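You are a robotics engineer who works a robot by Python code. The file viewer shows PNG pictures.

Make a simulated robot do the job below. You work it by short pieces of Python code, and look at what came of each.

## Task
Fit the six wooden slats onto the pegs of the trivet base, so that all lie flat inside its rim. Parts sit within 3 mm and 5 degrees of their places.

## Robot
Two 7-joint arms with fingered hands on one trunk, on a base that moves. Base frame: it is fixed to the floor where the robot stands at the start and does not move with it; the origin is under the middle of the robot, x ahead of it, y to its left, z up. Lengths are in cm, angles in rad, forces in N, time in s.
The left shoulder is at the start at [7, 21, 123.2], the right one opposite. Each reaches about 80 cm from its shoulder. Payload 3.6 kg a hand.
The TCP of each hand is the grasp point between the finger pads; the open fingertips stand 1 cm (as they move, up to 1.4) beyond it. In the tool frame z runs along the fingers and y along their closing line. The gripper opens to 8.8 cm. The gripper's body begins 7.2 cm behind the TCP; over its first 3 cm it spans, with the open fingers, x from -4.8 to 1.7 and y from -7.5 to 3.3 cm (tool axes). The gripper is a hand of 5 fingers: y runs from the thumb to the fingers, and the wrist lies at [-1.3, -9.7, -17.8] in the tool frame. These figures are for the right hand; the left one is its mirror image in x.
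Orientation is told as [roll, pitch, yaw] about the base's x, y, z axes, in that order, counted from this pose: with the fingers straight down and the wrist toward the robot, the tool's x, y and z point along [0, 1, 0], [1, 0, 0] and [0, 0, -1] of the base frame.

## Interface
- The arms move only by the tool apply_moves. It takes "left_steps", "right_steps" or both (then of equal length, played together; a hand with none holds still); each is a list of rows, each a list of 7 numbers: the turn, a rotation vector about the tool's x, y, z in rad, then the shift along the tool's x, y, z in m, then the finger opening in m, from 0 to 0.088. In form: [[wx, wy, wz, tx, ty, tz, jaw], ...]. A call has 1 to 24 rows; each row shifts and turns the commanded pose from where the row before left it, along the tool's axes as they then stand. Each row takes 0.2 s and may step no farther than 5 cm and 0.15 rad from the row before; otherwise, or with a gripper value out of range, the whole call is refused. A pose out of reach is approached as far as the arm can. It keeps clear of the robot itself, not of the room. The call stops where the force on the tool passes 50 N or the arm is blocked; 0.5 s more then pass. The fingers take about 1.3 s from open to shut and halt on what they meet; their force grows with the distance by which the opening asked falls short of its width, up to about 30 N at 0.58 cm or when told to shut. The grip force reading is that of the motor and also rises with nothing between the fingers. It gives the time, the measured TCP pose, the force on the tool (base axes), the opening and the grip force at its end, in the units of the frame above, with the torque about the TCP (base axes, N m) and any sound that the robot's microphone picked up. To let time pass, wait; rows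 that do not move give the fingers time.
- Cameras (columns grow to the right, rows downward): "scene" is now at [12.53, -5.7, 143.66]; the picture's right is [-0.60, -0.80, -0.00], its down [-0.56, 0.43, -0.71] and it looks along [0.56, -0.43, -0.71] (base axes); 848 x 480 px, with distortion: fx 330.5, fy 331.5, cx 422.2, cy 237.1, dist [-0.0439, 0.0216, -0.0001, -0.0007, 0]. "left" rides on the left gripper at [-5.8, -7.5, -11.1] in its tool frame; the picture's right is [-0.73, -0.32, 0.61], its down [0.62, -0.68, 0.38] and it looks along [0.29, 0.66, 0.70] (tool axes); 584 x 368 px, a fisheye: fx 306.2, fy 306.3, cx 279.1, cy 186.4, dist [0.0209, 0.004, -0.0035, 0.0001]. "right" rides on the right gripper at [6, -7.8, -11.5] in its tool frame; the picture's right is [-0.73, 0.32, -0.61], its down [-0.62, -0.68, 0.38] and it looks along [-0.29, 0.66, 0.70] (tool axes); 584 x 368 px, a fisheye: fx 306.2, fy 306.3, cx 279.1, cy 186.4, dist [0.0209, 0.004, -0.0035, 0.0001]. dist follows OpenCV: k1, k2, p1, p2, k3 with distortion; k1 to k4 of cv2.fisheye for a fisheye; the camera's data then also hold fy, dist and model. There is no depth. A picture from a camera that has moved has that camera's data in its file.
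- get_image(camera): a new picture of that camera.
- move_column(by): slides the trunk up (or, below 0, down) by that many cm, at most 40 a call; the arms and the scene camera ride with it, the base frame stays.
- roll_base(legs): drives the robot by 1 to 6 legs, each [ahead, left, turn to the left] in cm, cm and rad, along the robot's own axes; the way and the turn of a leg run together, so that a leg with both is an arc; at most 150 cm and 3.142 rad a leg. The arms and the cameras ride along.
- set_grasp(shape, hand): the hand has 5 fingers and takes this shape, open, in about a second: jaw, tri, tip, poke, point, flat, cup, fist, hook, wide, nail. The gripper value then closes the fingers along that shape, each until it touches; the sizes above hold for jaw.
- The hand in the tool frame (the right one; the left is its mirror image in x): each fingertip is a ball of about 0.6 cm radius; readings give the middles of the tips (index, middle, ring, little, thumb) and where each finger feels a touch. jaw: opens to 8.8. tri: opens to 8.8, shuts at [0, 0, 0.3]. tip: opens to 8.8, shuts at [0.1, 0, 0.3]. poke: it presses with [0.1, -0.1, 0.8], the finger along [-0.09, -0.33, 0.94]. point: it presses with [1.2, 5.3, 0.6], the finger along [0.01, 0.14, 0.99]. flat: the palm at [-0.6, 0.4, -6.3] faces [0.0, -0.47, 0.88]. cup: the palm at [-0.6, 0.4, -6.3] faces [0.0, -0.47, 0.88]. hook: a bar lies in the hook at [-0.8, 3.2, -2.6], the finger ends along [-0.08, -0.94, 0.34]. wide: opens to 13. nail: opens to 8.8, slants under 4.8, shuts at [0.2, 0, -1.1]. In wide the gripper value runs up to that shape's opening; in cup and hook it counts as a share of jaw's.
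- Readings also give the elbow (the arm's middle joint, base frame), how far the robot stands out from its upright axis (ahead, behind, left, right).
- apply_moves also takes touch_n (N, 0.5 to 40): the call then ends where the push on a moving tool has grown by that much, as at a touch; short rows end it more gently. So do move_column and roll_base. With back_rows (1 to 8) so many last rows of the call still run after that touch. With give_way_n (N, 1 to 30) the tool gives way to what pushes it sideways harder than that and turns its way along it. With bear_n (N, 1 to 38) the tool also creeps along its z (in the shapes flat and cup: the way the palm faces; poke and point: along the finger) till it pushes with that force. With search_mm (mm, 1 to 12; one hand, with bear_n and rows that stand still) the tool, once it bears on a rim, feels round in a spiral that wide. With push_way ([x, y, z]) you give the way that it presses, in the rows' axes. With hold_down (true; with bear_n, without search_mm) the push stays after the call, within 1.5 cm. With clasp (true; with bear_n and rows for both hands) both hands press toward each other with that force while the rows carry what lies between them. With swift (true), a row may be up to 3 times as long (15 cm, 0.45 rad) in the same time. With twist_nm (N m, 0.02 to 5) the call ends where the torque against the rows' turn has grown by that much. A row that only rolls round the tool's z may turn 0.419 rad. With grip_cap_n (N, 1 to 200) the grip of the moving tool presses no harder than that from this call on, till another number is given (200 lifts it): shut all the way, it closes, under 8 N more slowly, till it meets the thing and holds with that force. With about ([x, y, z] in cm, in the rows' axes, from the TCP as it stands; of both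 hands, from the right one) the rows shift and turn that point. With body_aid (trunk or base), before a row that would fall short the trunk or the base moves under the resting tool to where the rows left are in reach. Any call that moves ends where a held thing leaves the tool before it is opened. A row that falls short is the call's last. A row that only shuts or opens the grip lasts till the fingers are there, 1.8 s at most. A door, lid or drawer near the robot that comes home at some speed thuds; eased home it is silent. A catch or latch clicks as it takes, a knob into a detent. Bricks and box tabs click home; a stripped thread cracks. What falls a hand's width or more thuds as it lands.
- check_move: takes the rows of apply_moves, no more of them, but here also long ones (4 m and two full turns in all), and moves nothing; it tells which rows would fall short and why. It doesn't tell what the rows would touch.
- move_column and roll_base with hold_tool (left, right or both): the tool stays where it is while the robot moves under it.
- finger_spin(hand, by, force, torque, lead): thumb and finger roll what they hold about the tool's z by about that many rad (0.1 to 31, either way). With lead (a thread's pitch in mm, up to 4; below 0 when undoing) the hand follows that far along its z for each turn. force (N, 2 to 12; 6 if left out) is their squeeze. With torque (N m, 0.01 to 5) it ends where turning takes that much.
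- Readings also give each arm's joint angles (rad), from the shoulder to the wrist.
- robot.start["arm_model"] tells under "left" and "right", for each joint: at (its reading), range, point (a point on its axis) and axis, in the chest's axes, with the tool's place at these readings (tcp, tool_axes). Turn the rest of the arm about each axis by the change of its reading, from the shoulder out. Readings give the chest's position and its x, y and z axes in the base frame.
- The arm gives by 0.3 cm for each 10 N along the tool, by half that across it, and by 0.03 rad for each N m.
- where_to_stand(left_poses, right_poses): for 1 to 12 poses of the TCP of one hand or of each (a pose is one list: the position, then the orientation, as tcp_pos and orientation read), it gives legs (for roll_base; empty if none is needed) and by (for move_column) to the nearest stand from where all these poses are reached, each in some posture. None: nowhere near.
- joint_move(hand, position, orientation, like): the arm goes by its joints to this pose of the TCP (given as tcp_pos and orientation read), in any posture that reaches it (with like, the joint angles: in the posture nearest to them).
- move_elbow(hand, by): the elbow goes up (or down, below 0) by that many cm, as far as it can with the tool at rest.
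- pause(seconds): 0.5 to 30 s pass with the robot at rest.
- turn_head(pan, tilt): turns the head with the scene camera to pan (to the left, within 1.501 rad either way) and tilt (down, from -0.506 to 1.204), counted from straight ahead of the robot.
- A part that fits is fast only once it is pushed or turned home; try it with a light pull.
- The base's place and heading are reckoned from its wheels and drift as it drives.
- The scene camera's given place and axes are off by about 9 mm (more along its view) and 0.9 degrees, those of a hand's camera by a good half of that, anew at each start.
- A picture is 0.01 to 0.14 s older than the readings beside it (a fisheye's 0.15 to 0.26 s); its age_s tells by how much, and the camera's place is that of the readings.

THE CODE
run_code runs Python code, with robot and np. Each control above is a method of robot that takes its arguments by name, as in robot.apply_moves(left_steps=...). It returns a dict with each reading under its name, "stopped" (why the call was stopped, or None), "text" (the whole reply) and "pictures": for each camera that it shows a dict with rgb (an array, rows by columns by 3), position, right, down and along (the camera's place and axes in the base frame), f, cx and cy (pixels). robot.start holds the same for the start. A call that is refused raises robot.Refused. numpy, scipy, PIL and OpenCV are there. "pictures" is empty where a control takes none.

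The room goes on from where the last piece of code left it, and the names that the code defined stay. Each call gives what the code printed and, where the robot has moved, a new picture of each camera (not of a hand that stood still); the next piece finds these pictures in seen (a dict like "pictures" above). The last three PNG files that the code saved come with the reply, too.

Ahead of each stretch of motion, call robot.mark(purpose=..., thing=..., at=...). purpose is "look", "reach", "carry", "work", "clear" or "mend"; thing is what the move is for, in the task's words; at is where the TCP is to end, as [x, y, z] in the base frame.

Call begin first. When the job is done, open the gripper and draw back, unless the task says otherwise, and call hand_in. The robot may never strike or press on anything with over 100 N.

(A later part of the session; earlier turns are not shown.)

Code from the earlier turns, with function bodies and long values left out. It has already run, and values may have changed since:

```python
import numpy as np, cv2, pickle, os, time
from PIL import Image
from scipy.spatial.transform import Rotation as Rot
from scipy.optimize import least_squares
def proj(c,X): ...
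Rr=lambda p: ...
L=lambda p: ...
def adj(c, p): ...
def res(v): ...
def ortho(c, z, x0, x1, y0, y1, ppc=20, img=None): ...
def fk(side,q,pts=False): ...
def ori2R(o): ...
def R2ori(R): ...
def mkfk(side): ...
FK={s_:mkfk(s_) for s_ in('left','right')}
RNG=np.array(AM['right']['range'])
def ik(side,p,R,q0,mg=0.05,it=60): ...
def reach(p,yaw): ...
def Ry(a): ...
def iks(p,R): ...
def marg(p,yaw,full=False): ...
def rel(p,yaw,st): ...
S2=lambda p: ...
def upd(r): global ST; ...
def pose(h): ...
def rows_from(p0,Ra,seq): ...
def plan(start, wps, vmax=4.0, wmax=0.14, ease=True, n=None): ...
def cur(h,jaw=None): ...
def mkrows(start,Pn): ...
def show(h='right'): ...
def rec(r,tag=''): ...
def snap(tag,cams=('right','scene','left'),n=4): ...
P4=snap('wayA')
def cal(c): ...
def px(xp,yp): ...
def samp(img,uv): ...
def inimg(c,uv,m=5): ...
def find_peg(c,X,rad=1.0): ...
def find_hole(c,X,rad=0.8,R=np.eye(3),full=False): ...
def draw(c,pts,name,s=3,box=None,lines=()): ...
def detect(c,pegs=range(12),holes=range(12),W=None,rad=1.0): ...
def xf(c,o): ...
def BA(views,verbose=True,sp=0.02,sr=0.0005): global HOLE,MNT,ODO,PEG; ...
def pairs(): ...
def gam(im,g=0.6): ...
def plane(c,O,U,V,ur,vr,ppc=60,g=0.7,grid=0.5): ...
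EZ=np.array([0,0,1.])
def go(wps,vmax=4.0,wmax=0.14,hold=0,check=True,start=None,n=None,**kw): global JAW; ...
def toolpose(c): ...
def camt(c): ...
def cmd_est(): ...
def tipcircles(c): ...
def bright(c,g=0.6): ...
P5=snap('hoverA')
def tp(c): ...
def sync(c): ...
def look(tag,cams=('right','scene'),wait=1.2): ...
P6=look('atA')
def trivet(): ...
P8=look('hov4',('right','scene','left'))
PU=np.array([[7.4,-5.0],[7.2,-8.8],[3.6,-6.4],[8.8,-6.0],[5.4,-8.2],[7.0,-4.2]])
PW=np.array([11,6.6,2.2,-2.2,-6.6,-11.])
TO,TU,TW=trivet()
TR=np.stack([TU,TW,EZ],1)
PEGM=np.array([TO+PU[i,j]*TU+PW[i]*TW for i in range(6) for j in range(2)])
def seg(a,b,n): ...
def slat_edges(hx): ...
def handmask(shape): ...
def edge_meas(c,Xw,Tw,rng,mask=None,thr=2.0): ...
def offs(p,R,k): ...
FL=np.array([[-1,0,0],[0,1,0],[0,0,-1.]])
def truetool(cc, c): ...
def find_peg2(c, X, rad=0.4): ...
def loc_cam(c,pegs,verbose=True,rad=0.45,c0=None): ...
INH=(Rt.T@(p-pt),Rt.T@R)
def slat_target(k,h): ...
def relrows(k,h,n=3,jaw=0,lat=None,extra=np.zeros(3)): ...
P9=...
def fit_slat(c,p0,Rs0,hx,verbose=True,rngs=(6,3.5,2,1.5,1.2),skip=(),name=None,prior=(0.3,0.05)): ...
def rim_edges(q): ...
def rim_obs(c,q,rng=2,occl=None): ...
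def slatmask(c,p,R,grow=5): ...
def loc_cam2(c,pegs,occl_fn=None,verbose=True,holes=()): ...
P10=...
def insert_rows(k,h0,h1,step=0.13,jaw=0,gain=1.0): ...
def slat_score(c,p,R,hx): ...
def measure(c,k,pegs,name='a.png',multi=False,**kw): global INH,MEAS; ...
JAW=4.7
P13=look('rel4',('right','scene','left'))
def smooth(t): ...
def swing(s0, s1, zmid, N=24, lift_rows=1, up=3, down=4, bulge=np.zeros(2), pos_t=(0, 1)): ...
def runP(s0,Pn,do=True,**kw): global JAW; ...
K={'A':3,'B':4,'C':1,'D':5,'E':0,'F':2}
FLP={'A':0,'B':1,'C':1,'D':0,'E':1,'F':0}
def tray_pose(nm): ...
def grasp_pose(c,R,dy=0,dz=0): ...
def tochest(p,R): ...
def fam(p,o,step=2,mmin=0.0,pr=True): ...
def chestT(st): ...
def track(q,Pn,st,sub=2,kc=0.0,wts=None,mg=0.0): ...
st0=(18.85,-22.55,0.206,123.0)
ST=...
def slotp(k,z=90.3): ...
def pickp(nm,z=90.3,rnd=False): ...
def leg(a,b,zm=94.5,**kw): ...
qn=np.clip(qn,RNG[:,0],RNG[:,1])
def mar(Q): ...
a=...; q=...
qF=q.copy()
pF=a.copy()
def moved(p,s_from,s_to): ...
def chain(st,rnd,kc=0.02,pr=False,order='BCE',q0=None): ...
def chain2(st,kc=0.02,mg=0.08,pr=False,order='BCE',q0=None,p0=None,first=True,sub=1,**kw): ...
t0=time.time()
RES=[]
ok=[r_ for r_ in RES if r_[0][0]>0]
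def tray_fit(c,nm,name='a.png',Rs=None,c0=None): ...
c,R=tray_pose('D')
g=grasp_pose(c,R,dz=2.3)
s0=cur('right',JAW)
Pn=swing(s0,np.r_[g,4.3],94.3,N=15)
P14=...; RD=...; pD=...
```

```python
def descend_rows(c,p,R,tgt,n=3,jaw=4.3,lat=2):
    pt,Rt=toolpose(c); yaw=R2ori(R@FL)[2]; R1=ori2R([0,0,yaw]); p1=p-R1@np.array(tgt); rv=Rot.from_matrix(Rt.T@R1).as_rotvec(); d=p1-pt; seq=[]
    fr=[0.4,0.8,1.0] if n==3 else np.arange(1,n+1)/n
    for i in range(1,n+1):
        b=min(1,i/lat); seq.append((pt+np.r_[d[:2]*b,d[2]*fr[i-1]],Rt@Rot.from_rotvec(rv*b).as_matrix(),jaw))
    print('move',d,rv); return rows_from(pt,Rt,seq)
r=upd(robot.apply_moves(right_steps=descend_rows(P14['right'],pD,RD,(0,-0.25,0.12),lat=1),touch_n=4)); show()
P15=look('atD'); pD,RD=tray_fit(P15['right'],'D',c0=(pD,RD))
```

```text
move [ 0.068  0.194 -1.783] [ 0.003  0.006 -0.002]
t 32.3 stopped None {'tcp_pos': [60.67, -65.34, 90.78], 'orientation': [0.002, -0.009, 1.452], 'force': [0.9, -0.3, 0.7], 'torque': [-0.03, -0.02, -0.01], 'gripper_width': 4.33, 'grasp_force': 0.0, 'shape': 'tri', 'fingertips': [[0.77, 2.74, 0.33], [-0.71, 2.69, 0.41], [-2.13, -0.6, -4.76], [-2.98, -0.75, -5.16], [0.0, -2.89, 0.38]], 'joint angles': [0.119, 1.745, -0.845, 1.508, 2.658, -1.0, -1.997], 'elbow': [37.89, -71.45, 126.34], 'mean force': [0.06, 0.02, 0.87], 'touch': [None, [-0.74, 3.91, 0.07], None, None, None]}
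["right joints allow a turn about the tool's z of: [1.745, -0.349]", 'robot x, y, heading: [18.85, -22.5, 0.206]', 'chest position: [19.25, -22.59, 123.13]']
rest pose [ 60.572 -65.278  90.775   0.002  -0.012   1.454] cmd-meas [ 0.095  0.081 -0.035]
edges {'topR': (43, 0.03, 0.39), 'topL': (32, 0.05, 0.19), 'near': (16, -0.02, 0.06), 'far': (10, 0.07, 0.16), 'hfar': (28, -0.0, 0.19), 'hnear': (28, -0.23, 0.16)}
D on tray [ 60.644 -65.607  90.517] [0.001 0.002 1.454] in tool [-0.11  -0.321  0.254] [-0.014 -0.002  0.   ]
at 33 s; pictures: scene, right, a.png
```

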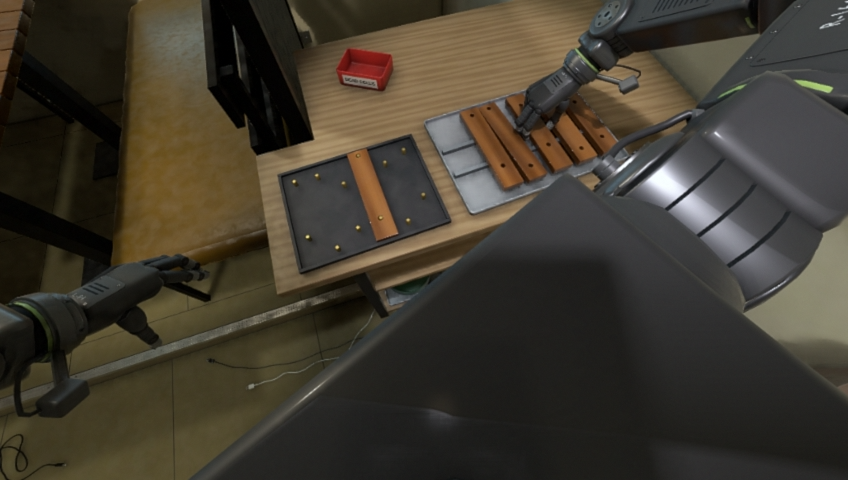

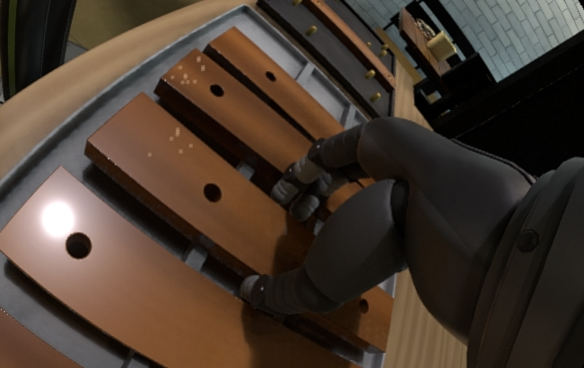

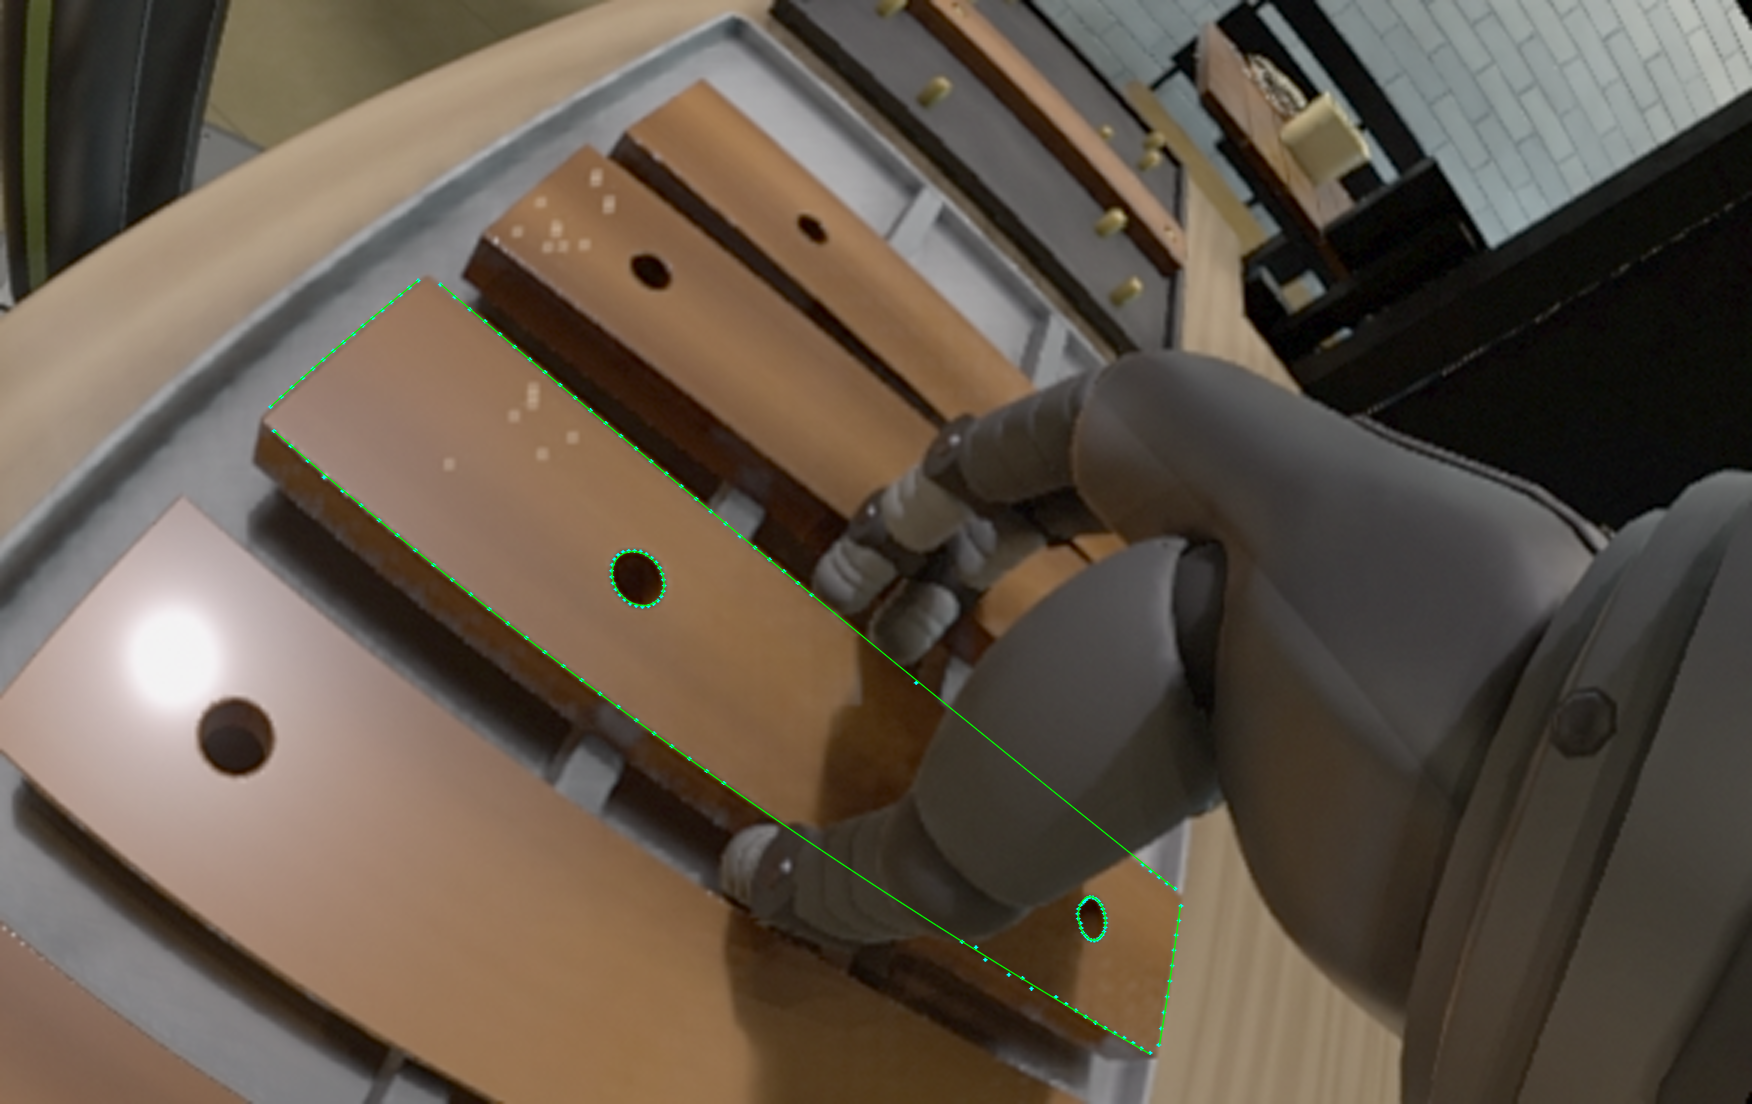

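```python
r=upd(robot.apply_moves(right_steps=[[0,0,0,0,-0.0012,0.0016,0.043],[0,0,0,0,0,0,0.0]],grip_cap_n=12)); JAW=0; show()
P16=look('gripD'); pD,RD=tray_fit(P16['right'],'D',c0=(pD,RD))
Image.fromarray(plane(cal(P16['scene']),pD,RD[:,0],RD[:,1],(-12,12),(-4,16),50)).save('b.png')
```

```text
t 34.1 stopped None {'tcp_pos': [60.67, -65.43, 90.53], 'orientation': [0.002, -0.007, 1.452], 'force': [0.0, 0.2, -0.1], 'torque': [0.0, 0.03, 0.03], 'gripper_width': 3.46, 'grasp_force': 11.5, 'shape': 'tri', 'fingertips': [[0.71, 2.34, 0.26], [-0.68, 2.21, 0.37], [-2.08, -0.62, -5.09], [-3.02, -0.7, -5.66], [0.01, -2.49, 0.23]], 'joint angles': [0.119, 1.738, -0.845, 1.501, 2.656, -1.002, -1.998], 'elbow': [37.89, -71.32, 126.59], 'mean force': [0.06, 0.02, 0.87], 'touch': [[0.67, 1.9, 0.36], [-0.77, 1.85, 0.34], None, None, [0.12, -2.06, 0.3]]}
["right joints allow a turn about the tool's z of: [1.745, -0.349]", 'robot x, y, heading: [18.85, -22.5, 0.206]', 'chest position: [19.26, -22.59, 123.13]']
rest pose [ 60.643 -65.466  90.582   0.004  -0.01    1.453] cmd-meas [0.03  0.138 0.062]
edges {'topR': (43, 0.01, 0.38), 'topL': (30, 0.04, 0.16), 'near': (16, -0.02, 0.09), 'far': (10, -0.01, 0.09), 'hfar': (28, 0.1, 0.24), 'hnear': (28, -0.24, 0.18)}
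D on tray [ 60.776 -65.658  90.52 ] [0.002 0.002 1.444] in tool [-0.155 -0.176  0.06 ] [-0.012 -0.001 -0.009]
at 34 s; pictures: scene, right, a.png, b.png
```

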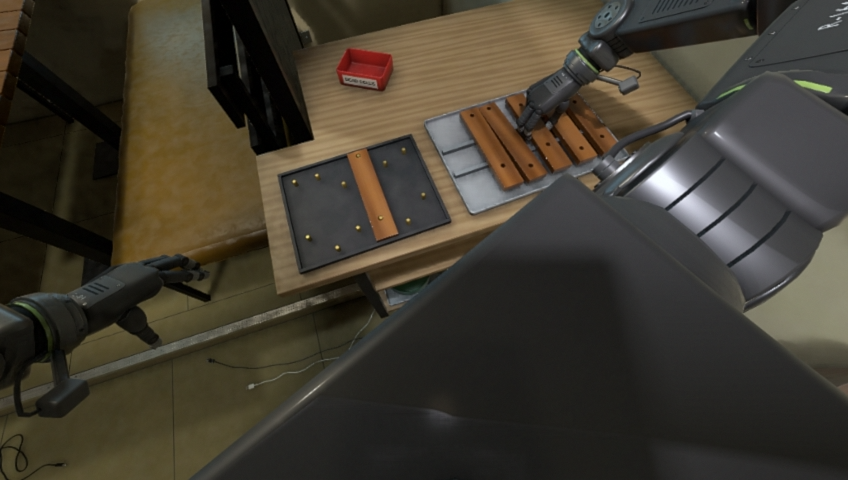

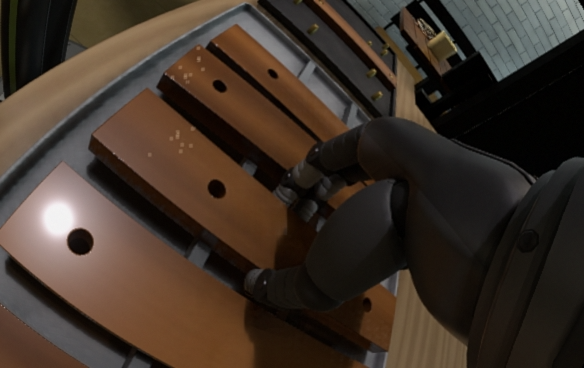

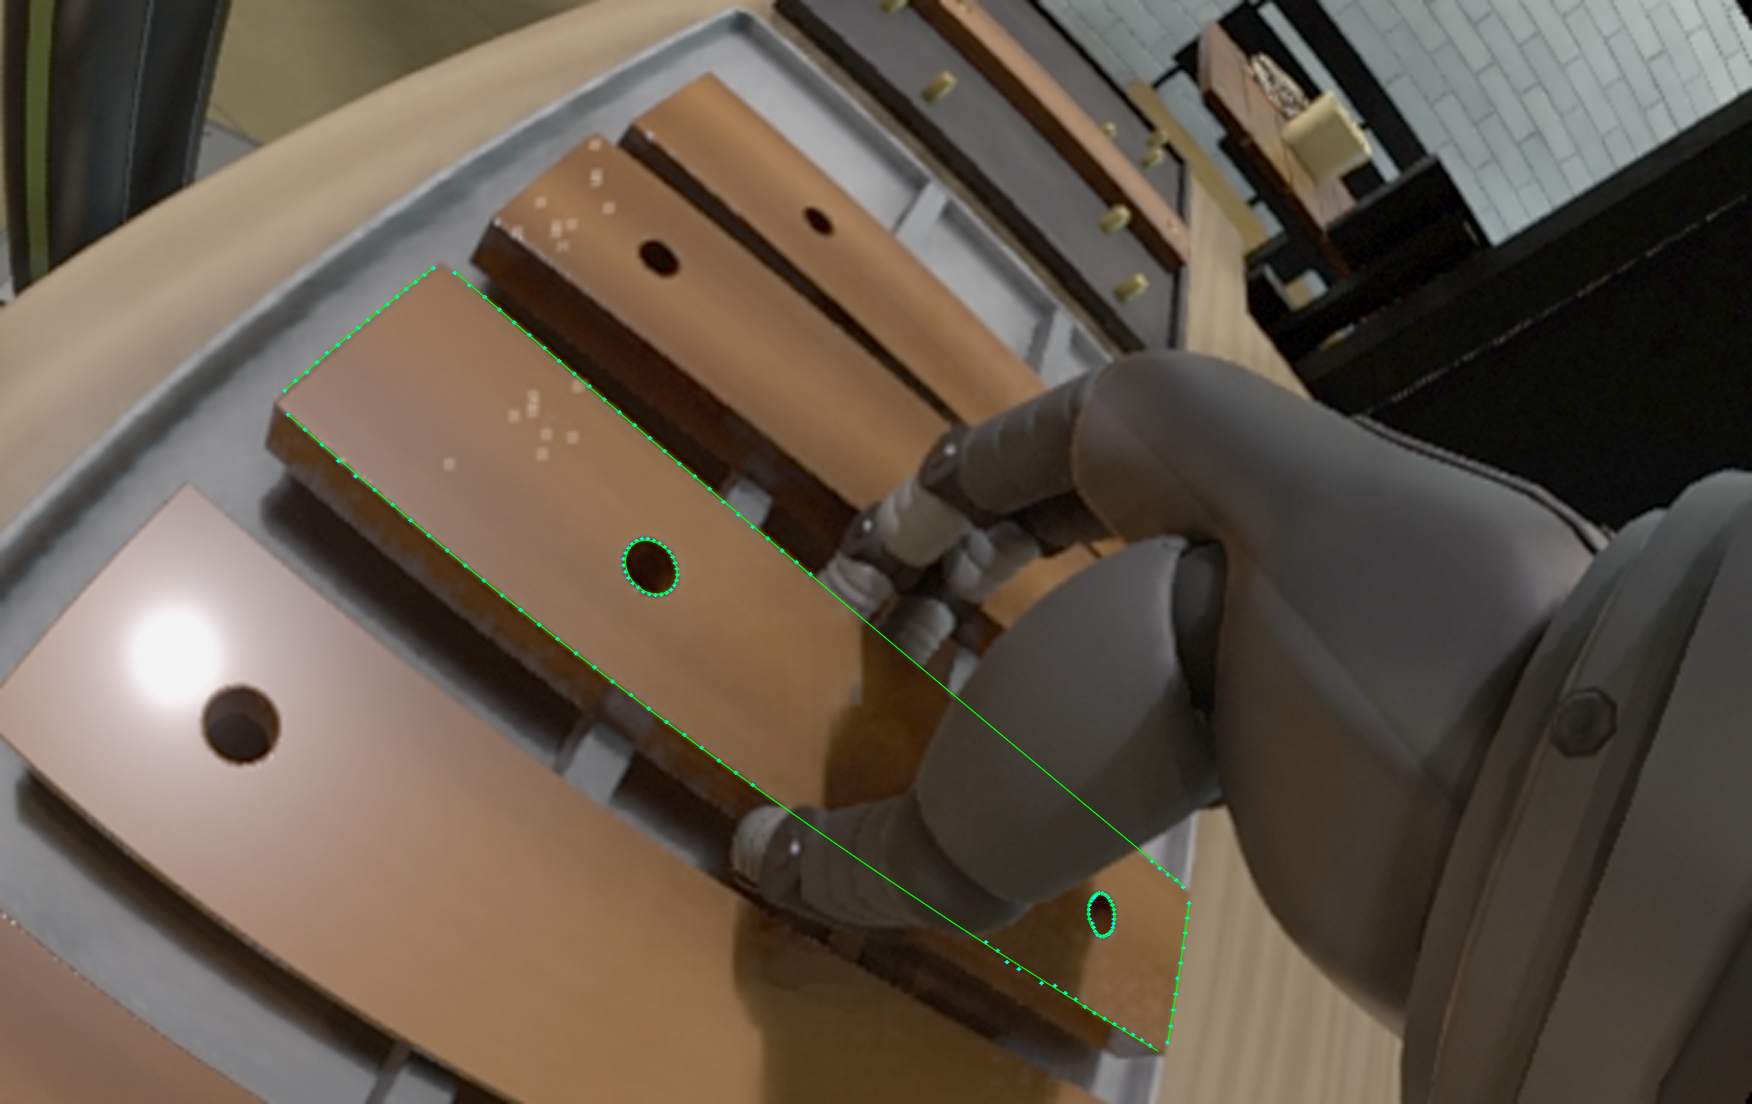

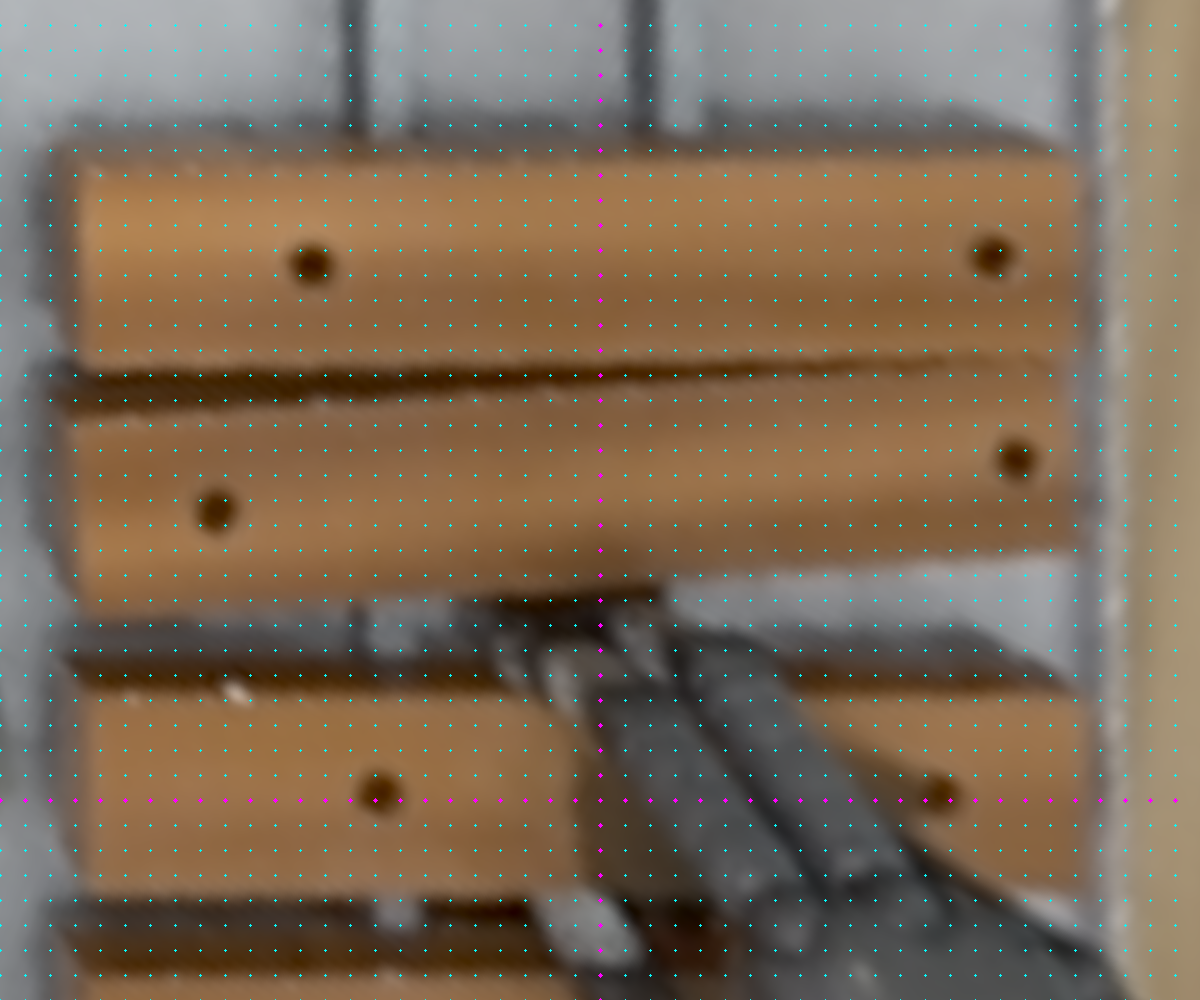

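```python
def cmdstart(jaw):
    s=cur('right',jaw); s[:3]+=cmd_est().mean(0)-np.array([0.1,0.05,0]); return s
def hover_pose(k,h):
    ps,Rs=slat_target(k,h); R1=Rs@INH[1].T; return np.r_[ps-R1@INH[0],R2ori(R1)]
pt,Rt=toolpose(P16['right']); INH=(Rt.T@(pD-pt),Rt.T@RD)
g=hover_pose(5,0.9); print(g)
robot.mark(purpose="carry",thing="second wooden slat",at=[float(g[0]),float(g[1]),89.8])
s0=cmdstart(0); Pn=swing(s0,np.r_[g,0],93.6,N=13)
if runP(s0,Pn):
    P17=look('hov6'); measure(P17['right'],5,[1,3,5,7,9],multi=True)
```

```text
[ 62.588 -38.719  91.678   0.001  -0.012   1.446]
13 rows [0.001 0.033] ok
target [ 62.588 -38.719  91.678   0.001  -0.012   1.446   0.   ]
t 37.5 stopped None {'tcp_pos': [62.6, -38.77, 91.53], 'orientation': [0.003, -0.005, 1.446], 'force': [-0.3, -0.8, -0.4], 'torque': [-0.04, 0.0, 0.05], 'gripper_width': 3.46, 'grasp_force': 11.8, 'shape': 'tri', 'fingertips': [[0.71, 2.34, 0.26], [-0.68, 2.21, 0.37], [-2.08, -0.45, -5.46], [-3.15, -0.37, -5.99], [0.01, -2.49, 0.23]], 'joint angles': [0.271, 1.229, -0.55, 2.054, 1.583, -0.988, -0.749], 'elbow': [41.31, -68.53, 112.97], 'mean force': [0.06, 0.02, 0.87], 'touch': [[0.67, 1.88, 0.35], [-0.7, 1.84, 0.27], None, None, [0.04, -2.09, 0.33]]}
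["right joints allow a turn about the tool's z of: [1.396, -2.967]", 'robot x, y, heading: [18.85, -22.5, 0.206]', 'chest position: [19.25, -22.53, 123.2]']
rest pose [ 62.504 -38.714  91.413   0.007  -0.005   1.447] cmd-meas [0.122 0.028 0.015]
cam corr [ 0.013  0.019  0.002  0.098  0.306 -0.504] {1: [-0.17, 0.39], 3: [-0.13, -0.15], 5: [-0.05, 0.22], 7: [-0.01, 0.3], 9: [0.22, -0.02]} [('N', 55, 0.01, 0.11), ('L', 40, -0.13, 0.26)]
edges {'topR': (43, 0.11, 0.13), 'topL': (30, 0.08, 0.19), 'botR': (47, -0.14, 0.23), 'far': (10, -0.08, 0.36), 'hfar': (28, -0.06, 0.14), 'hnear': (28, -0.04, 0.18)}
score 159 slat in tool [-0.123 -0.263 -0.018] [-0.032  0.001  0.002]
far [-0.031  0.04   0.789] near [-0.03  -0.147  0.779] rot [-0.025 -0.001  0.017]
at 37 s; pictures: scene, right, a.png
```

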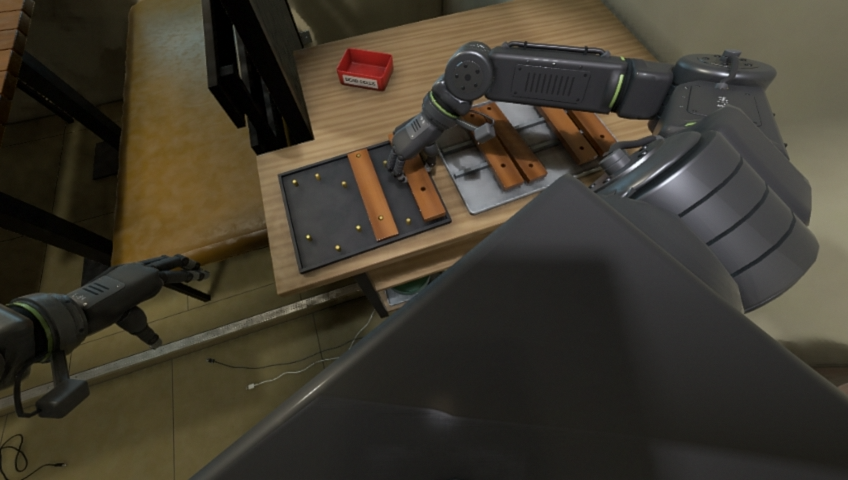

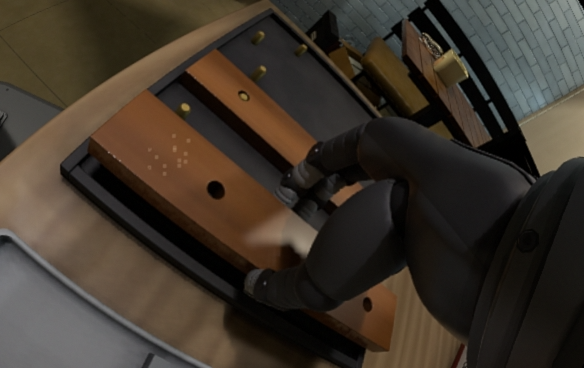

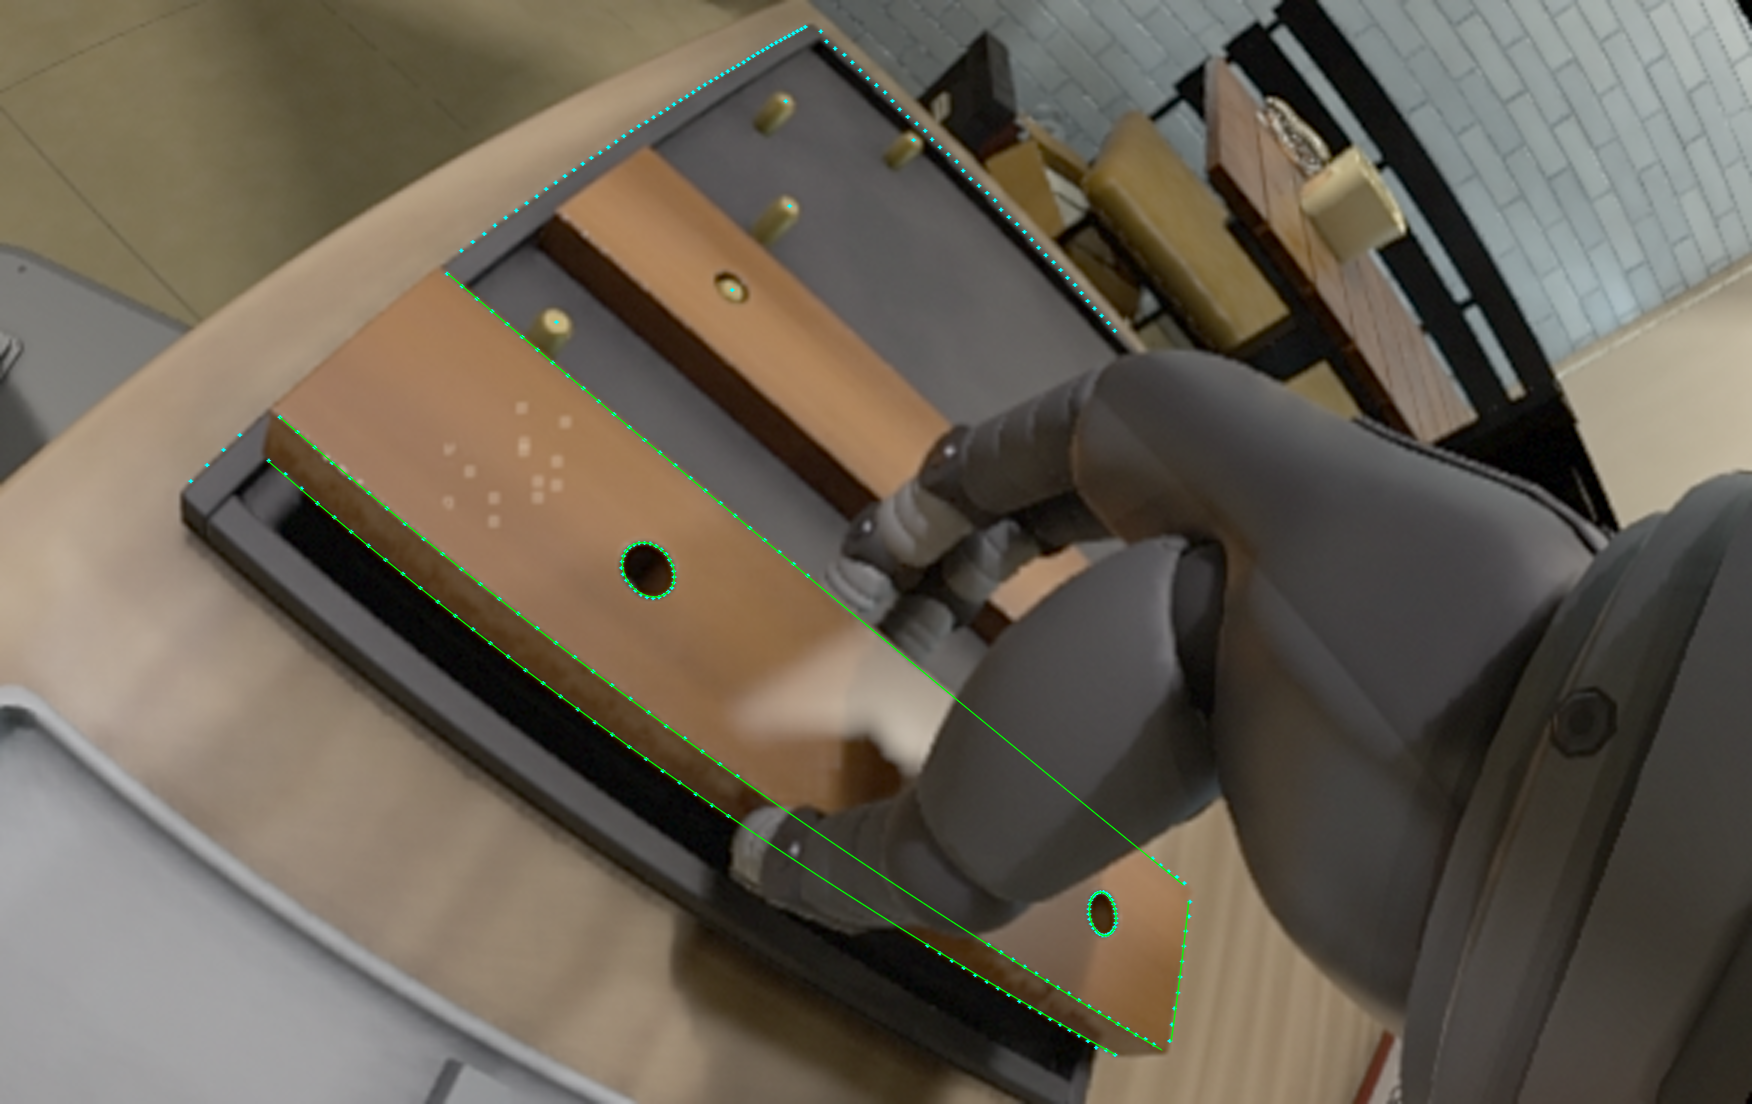

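```python
def rim_edges(q):
    a,b,z,ai,bi=q[:5]; E=[]
    for nm,p0,p1,n in(('N',(-a,-b+.3,z),(-a,b-.3,z),70),('F',(a,-b+.5,z),(a,b-.5,z),50),('L',(-a+.3,b,z),(a-.5,b,z),40),('R',(-a+.3,-b,z),(a-.5,-b,z),50),
                      ('Li',(-ai+.5,bi,z),(ai-.5,bi,z),40),('Ri',(-ai+1.5,-bi,z),(ai-.5,-bi,z),50),('Fi',(ai,-bi+.5,z),(ai,bi-.5,z),50)):
        t=np.array(p1,float)-p0; E.append((nm,seg(p0,p1,n)@TR.T+TO,np.tile(TR@t/np.linalg.norm(t),(n,1))))
    return E
PLACED=[3]
def placedmask(c,grow=3):
    m=np.zeros(c['f32'].shape[:2],np.uint8)
    for k in c.get('placed',PLACED): m|=slatmask(c,*slat_target(k,-1.2),grow)
    return m
def rim_obs(c,q,rng=2,occl=None):
    E=rim_edges(q); loc=TR.T@(c['position']-TO); out=[]
    vis={'N':loc[0]>-q[0]+0.5,'F':loc[0]<q[0],'L':loc[1]<q[1],'R':abs(loc[1]+q[1])>2.5,'Li':loc[1]<q[1]-6,'Ri':-24<loc[1]<-16,'Fi':True}
    mask=handmask(c['f32'].shape) if c['cam']=='right' else np.zeros(c['f32'].shape[:2],np.uint8)
    mask=mask|placedmask(c)
    if occl is not None: mask=mask|occl
    for i,(nm,P,T) in enumerate(E):
        if not vis[nm]: continue
        U,N,ok,gm=edge_meas(c,P,T,min(rng,2.5) if nm in('Li','Fi','R') else rng,mask,thr=5); out.append((i,U,N,ok))
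    return out
RIM=np.array([10.8,14.0,-0.7,10.2,13.4])
VV=[(P4,[0,2,3,4,5,6,7,8,9,10,11],None,[]),(P5,[1,3,5,7,9,11,2,4],None,[]),(P6,[1,5,7,9,11,2,4],None,[]),(P8,[1,3,8,9,11],3,[]),(P9,[1,3,5,9],3,[]),(P10,[1,3,5,9],3,[]),(P13,[1,3,5,9],None,[3]),(P17,[1,3,5,7,9],5,[3])]
DAT=[]
for P_,pg,k,pl in VV:
    c=P_['right']; c['placed']=pl; b=cal(c); om=None
    if k is not None:
        pt,Rt=toolpose(c); om=slatmask(b,pt+Rt@INH[0],Rt@INH[1],9)
    cc=loc_cam2(c,pg,lambda a:om,verbose=False); DAT.append((b,cc['pobs'],[o for o in rim_obs(cc,RIM,1.5,om) if o[3].sum()>3],cc))
def rs(x,split=False):
    E=rim_edges(x[:5]); o=[];lab=[]
    for j,(b,ob,ro,_) in enumerate(DAT):
        p=x[6+6*j:12+6*j]; a=adj(b,p); X=PEGM[list(ob)]; d=X-a['position']; el=np.hypot(d[:,0],d[:,1])/np.linalg.norm(d,axis=1)
        o.append(((proj(a,X+np.outer(el**2,EZ)*x[5])-np.array(list(ob.values())))/0.12).ravel()); lab.append((j,'peg'))
        for i,U,N,ok in ro: o.append(((proj(a,E[i][1][ok])-U[ok])*N[ok]).sum(1)/0.5); lab.append((j,E[i][0]))
        o.append(p/([.15]*3+[.004]*3)); lab.append((j,'prior'))
    return list(zip(lab,o)) if split else np.concatenate(o)
f=least_squares(rs,np.r_[RIM,0,np.zeros(6*len(DAT))],loss='soft_l1',f_scale=1.5,x_scale='jac'); print(f.x[:6]); print(f.x[6:].reshape(-1,6)*[1,1,1,57.3,57.3,57.3])
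for l,e in rs(f.x,True):
    if l[1]!='prior': sc=0.12 if l[1]=='peg' else 0.5; print(l,len(e),'%.2f %.2f'%(np.median(e)*sc,e.std()*sc),end=' | ')
draw(bright(DAT[-1][3]),DAT[-1][3]['robs'],'a.png',3)
```

```text
[10.792 13.97  -0.64  10.228 13.425 -0.001]
[[-0.051 -0.028  0.072 -0.03  -0.016 -0.055]
 [ 0.023  0.091  0.     0.127 -0.009  0.248]
 [-0.018 -0.041 -0.076 -0.062  0.084 -0.024]
 [ 0.014 -0.09   0.169 -0.005 -0.032 -0.062]
 [ 0.029 -0.172  0.175 -0.026 -0.011 -0.111]
 [ 0.073  0.029  0.036  0.155 -0.411 -0.374]
 [ 0.07  -0.099  0.031 -0.002  0.077 -0.012]
 [ 0.083  0.045  0.008  0.108  0.077 -0.377]]
(0, 'peg') 22 -0.03 0.07 | (0, 'N') 53 0.08 0.11 | (0, 'F') 50 0.04 0.21 | (0, 'L') 22 -0.75 0.21 | (0, 'R') 50 0.03 0.09 | (0, 'Li') 24 0.52 0.11 | (0, 'Fi') 50 0.11 0.26 | (1, 'peg') 16 -0.01 0.11 | (1, 'N') 70 0.04 0.05 | (1, 'L') 40 -0.59 0.24 | (1, 'R') 37 -0.01 0.06 | (1, 'Li') 40 0.69 0.58 | (2, 'peg') 14 0.02 0.12 | (2, 'N') 29 0.01 0.08 | (2, 'F') 12 0.12 0.58 | (2, 'L') 32 -0.86 0.58 | (2, 'R') 26 -0.03 0.08 | (2, 'Li') 33 0.15 0.49 | (2, 'Fi') 13 -0.37 0.12 | (3, 'peg') 10 0.03 0.07 | (3, 'N') 40 -0.01 0.08 | (3, 'L') 25 0.06 0.12 | (3, 'Li') 25 0.03 0.08 | (4, 'peg') 8 -0.01 0.05 | (4, 'N') 41 -0.01 0.08 | (4, 'L') 25 0.17 0.11 | (4, 'Li') 24 -0.17 0.18 | (5, 'peg') 8 0.01 0.02 | (5, 'N') 42 -0.04 0.09 | (5, 'L') 25 0.12 0.15 | (5, 'Li') 25 -0.12 0.20 | (6, 'peg') 8 0.01 0.05 | (6, 'N') 55 -0.01 0.07 | (6, 'L') 26 0.08 0.13 | (6, 'Li') 26 -0.06 0.12 | (7, 'peg') 10 -0.01 0.12 | (7, 'N') 52 0.02 0.09 | (7, 'L') 32 -0.69 0.30 | (7, 'R') 28 -0.18 0.08 | (7, 'Li') 32 0.55 0.45 | (7, 'Ri') 30 0.24 0.10 |
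at 37 s; pictures: a.png
```

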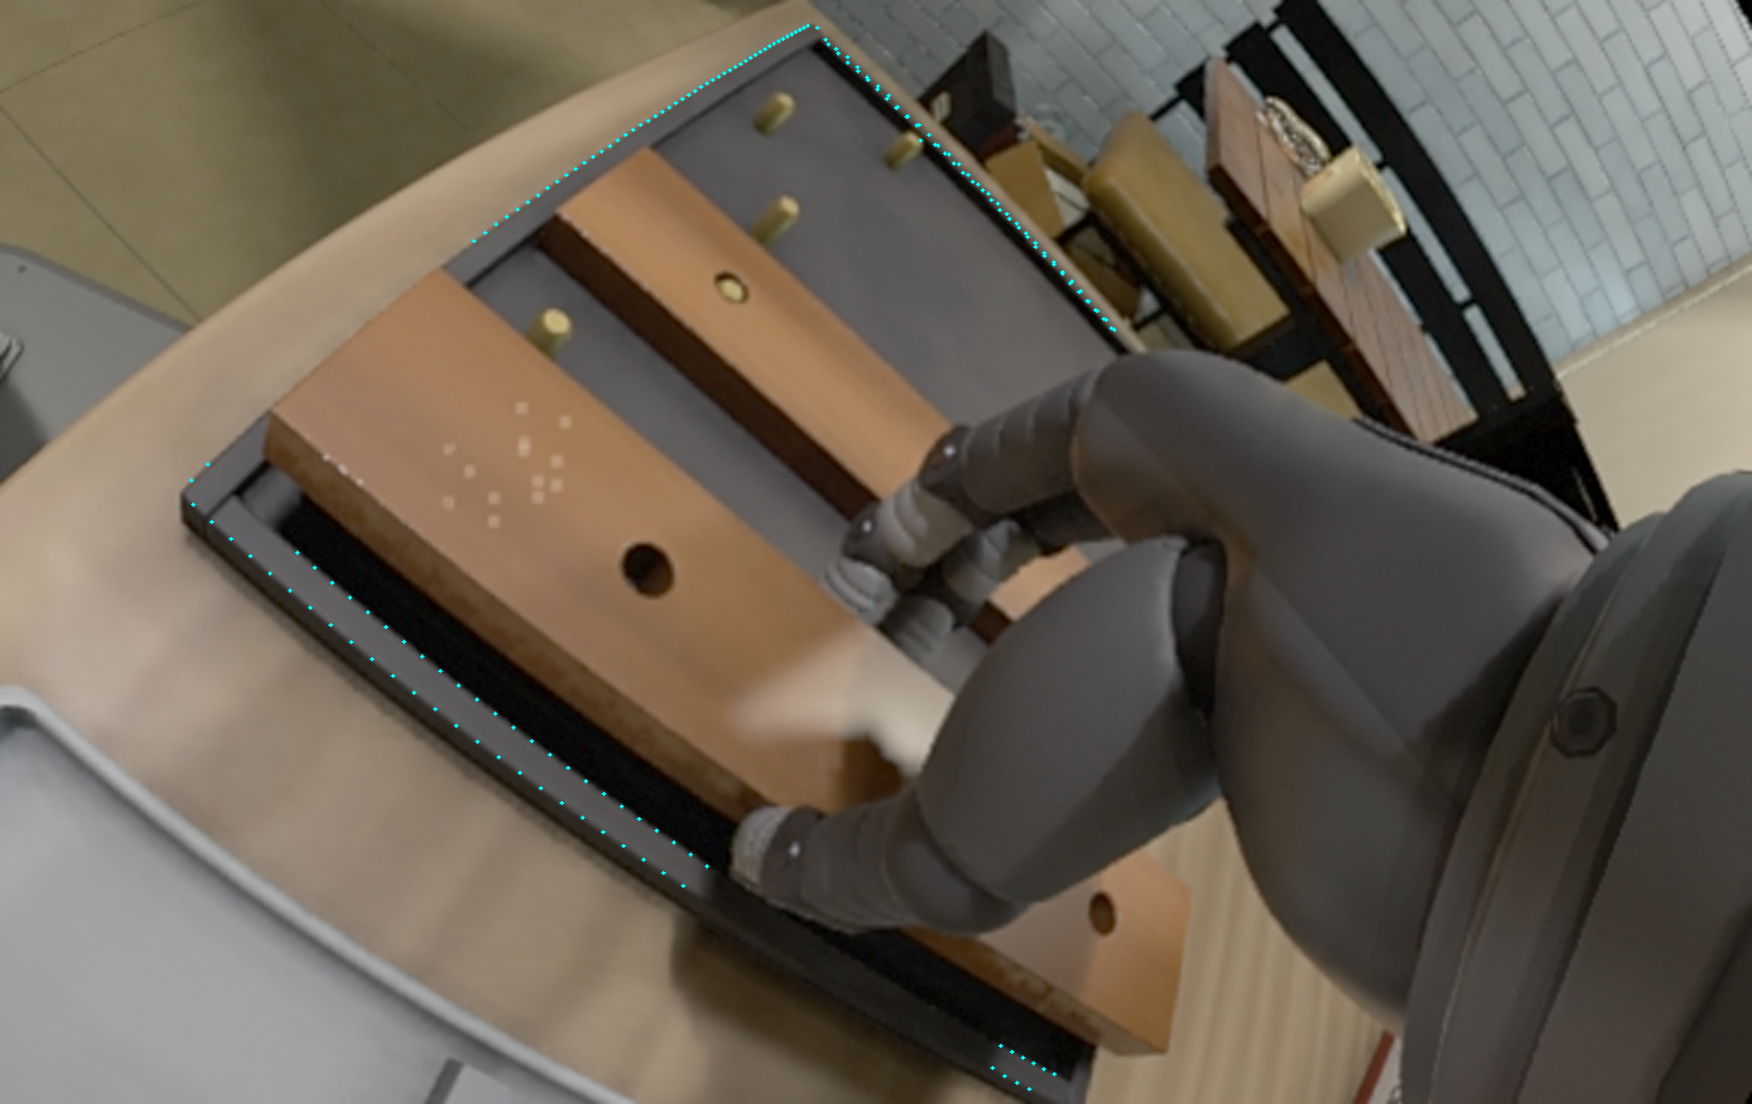

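```python
RIM=np.array([10.79,13.98,-0.64,10.22,13.42])
def rim_obs(c,q,rng=2,occl=None):
    E=rim_edges(q); loc=TR.T@(c['position']-TO); out=[]
    vis={'N':loc[0]>-q[0]+0.5,'F':loc[0]<q[0],'L':-12<loc[1]<q[1],'R':abs(loc[1]+q[1])>2.5,'Li':-12<loc[1]<q[1]-6,'Ri':-24<loc[1]<-16,'Fi':False}
    mask=handmask(c['f32'].shape) if c['cam']=='right' else np.zeros(c['f32'].shape[:2],np.uint8)
    mask=mask|placedmask(c)
    if occl is not None: mask=mask|occl
    for i,(nm,P,T) in enumerate(E):
        if not vis[nm]: continue
        U,N,ok,gm=edge_meas(c,P,T,min(rng,2.5) if nm in('Li','Fi','R') else rng,mask,thr=5); out.append((i,U,N,ok))
    return out
def measure(c,k,pegs,name='a.png',multi=False,**kw):
    global INH,MEAS
    b=cal(c); pt,Rt=toolpose(c); best=None
    for dp in((0,0.035,-0.035,0.07,-0.07) if multi else (0,)):
      for dy in((0,0.025,-0.025) if multi else (0,)):
        p,R=fit_slat(b,pt+Rt@INH[0],Rt@INH[1]@Rot.from_rotvec([0,dp,dy]).as_matrix(),PU[k],verbose=False,skip=('near',),**kw); sc=slat_score(b,p,R,PU[k])
        if best is None or sc>best[0]: best=(sc,p,R)
    sc,p,R=best; INH=(Rt.T@(p-pt),Rt.T@R)
    om=slatmask(b,p,R,4)
    cc=loc_cam2(c,pegs,lambda a:om); pt,Rt=truetool(cc,c); p,R=pt+Rt@INH[0],Rt@INH[1]
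    ne=proj(cc,seg((-10,-1.7,0),(-10,1.7,0),5)@R.T+p); rm=proj(cc,seg((-RIM[0],-14,RIM[2]),(-RIM[0],14,RIM[2]),600)@TR.T+TO)
    dmin=np.linalg.norm(ne[:,None]-rm[None],axis=2).min()
    res_=[]
    for skip in((('near',),()) if dmin>3.5 else (('near',),)):
        p1,R1=fit_slat(cc,p,R,PU[k],name=name,skip=skip,rngs=(1.5,1.5,1.5,1.2,1.2),**kw); o,rv=offs(p1,R1,k); print(skip,'far',o[0],'near',o[1],'rot',rv)
    p,R=p1,R1; INH=(Rt.T@(p-pt),Rt.T@R)
    print('score %.0f dmin %.1f slat in tool'%(sc,dmin),INH[0],Rot.from_matrix(FL.T@INH[1]).as_rotvec())
    MEAS=(pt,Rt,p,R); return o
measure(P17['right'],5,[1,3,5,7,9],name=None)
rows=relrows(5,0.15,n=2,lat=1); ck=robot.check_move(right_steps=rows)['text']
if ck.startswith('every row'):
    r=upd(robot.apply_moves(right_steps=rows)); show()
    P18=look('low6'); measure(P18['right'],5,[1,3,5,7,9],multi=True)
```

```text
cam corr [ 0.109  0.039 -0.005  0.074  0.015 -0.381] {1: [0.05, 0.03], 3: [-0.08, -0.36], 5: [-0.01, -0.04], 7: [-0.05, 0.06], 9: [0.07, -0.11]} [('N', 54, 0.03, 0.09), ('R', 29, -0.06, 0.09), ('Ri', 30, 0.11, 0.09)]
edges {'topR': (43, 0.11, 0.13), 'topL': (30, 0.08, 0.19), 'botR': (47, -0.14, 0.23), 'far': (10, -0.08, 0.36), 'hfar': (28, -0.06, 0.14), 'hnear': (28, -0.04, 0.18)}
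('near',) far [-0.012  0.02   0.759] near [-0.01  -0.169  0.803] rot [-0.028  0.004  0.017]
score 159 dmin 2.4 slat in tool [-0.123 -0.263 -0.018] [-0.032  0.001  0.002]
move [ 0.012  0.067 -0.629] [-0.028 -0.004  0.017]
t 38.2 stopped None {'tcp_pos': [62.65, -38.61, 90.89], 'orientation': [-0.004, -0.03, 1.427], 'force': [-0.3, -0.6, 0.9], 'torque': [0.0, 0.03, 0.02], 'gripper_width': 3.46, 'grasp_force': 12.3, 'shape': 'tri', 'fingertips': [[0.71, 2.34, 0.26], [-0.68, 2.21, 0.37], [-2.08, -0.45, -5.46], [-3.15, -0.37, -5.99], [0.01, -2.49, 0.23]], 'joint angles': [0.234, 1.236, -0.545, 2.049, 1.588, -0.93, -0.764], 'elbow': [40.81, -68.53, 112.85], 'mean force': [0.06, 0.02, 0.87], 'touch': [[0.69, 1.88, 0.35], [-0.78, 1.87, 0.31], None, None, [-0.03, -2.13, 0.3]]}
["right joints allow a turn about the tool's z of: [1.396, -2.967]", 'robot x, y, heading: [18.85, -22.5, 0.206]', 'chest position: [19.25, -22.54, 123.2]']
rest pose [ 62.529 -38.786  90.823  -0.004  -0.031   1.425] cmd-meas [0.125 0.196 0.009]
cam corr [ 0.196 -0.102  0.043  0.074 -0.088 -0.066] {1: [-0.12, -0.26], 3: [-0.12, -0.14], 5: [-0.04, -0.03], 7: [0.03, -0.01], 9: [0.07, -0.06]} [('N', 55, 0.1, 0.07), ('R', 29, 0.09, 0.15), ('Ri', 30, 0.08, 0.28)]
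edges {'topR': (43, 0.06, 0.11), 'topL': (30, 0.07, 0.11), 'botR': (46, -0.11, 0.18), 'far': (10, 0.11, 0.36), 'hfar': (28, 0.14, 0.18), 'hnear': (28, -0.03, 0.2)}
('near',) far [-0.014 -0.06   0.214] near [-0.013  0.052  0.242] rot [ 0.003  0.002 -0.01 ]
score 160 dmin 1.3 slat in tool [-0.13  -0.256 -0.006] [-0.027  0.006  0.001]
at 38 s; pictures: scene, right, a.png
```

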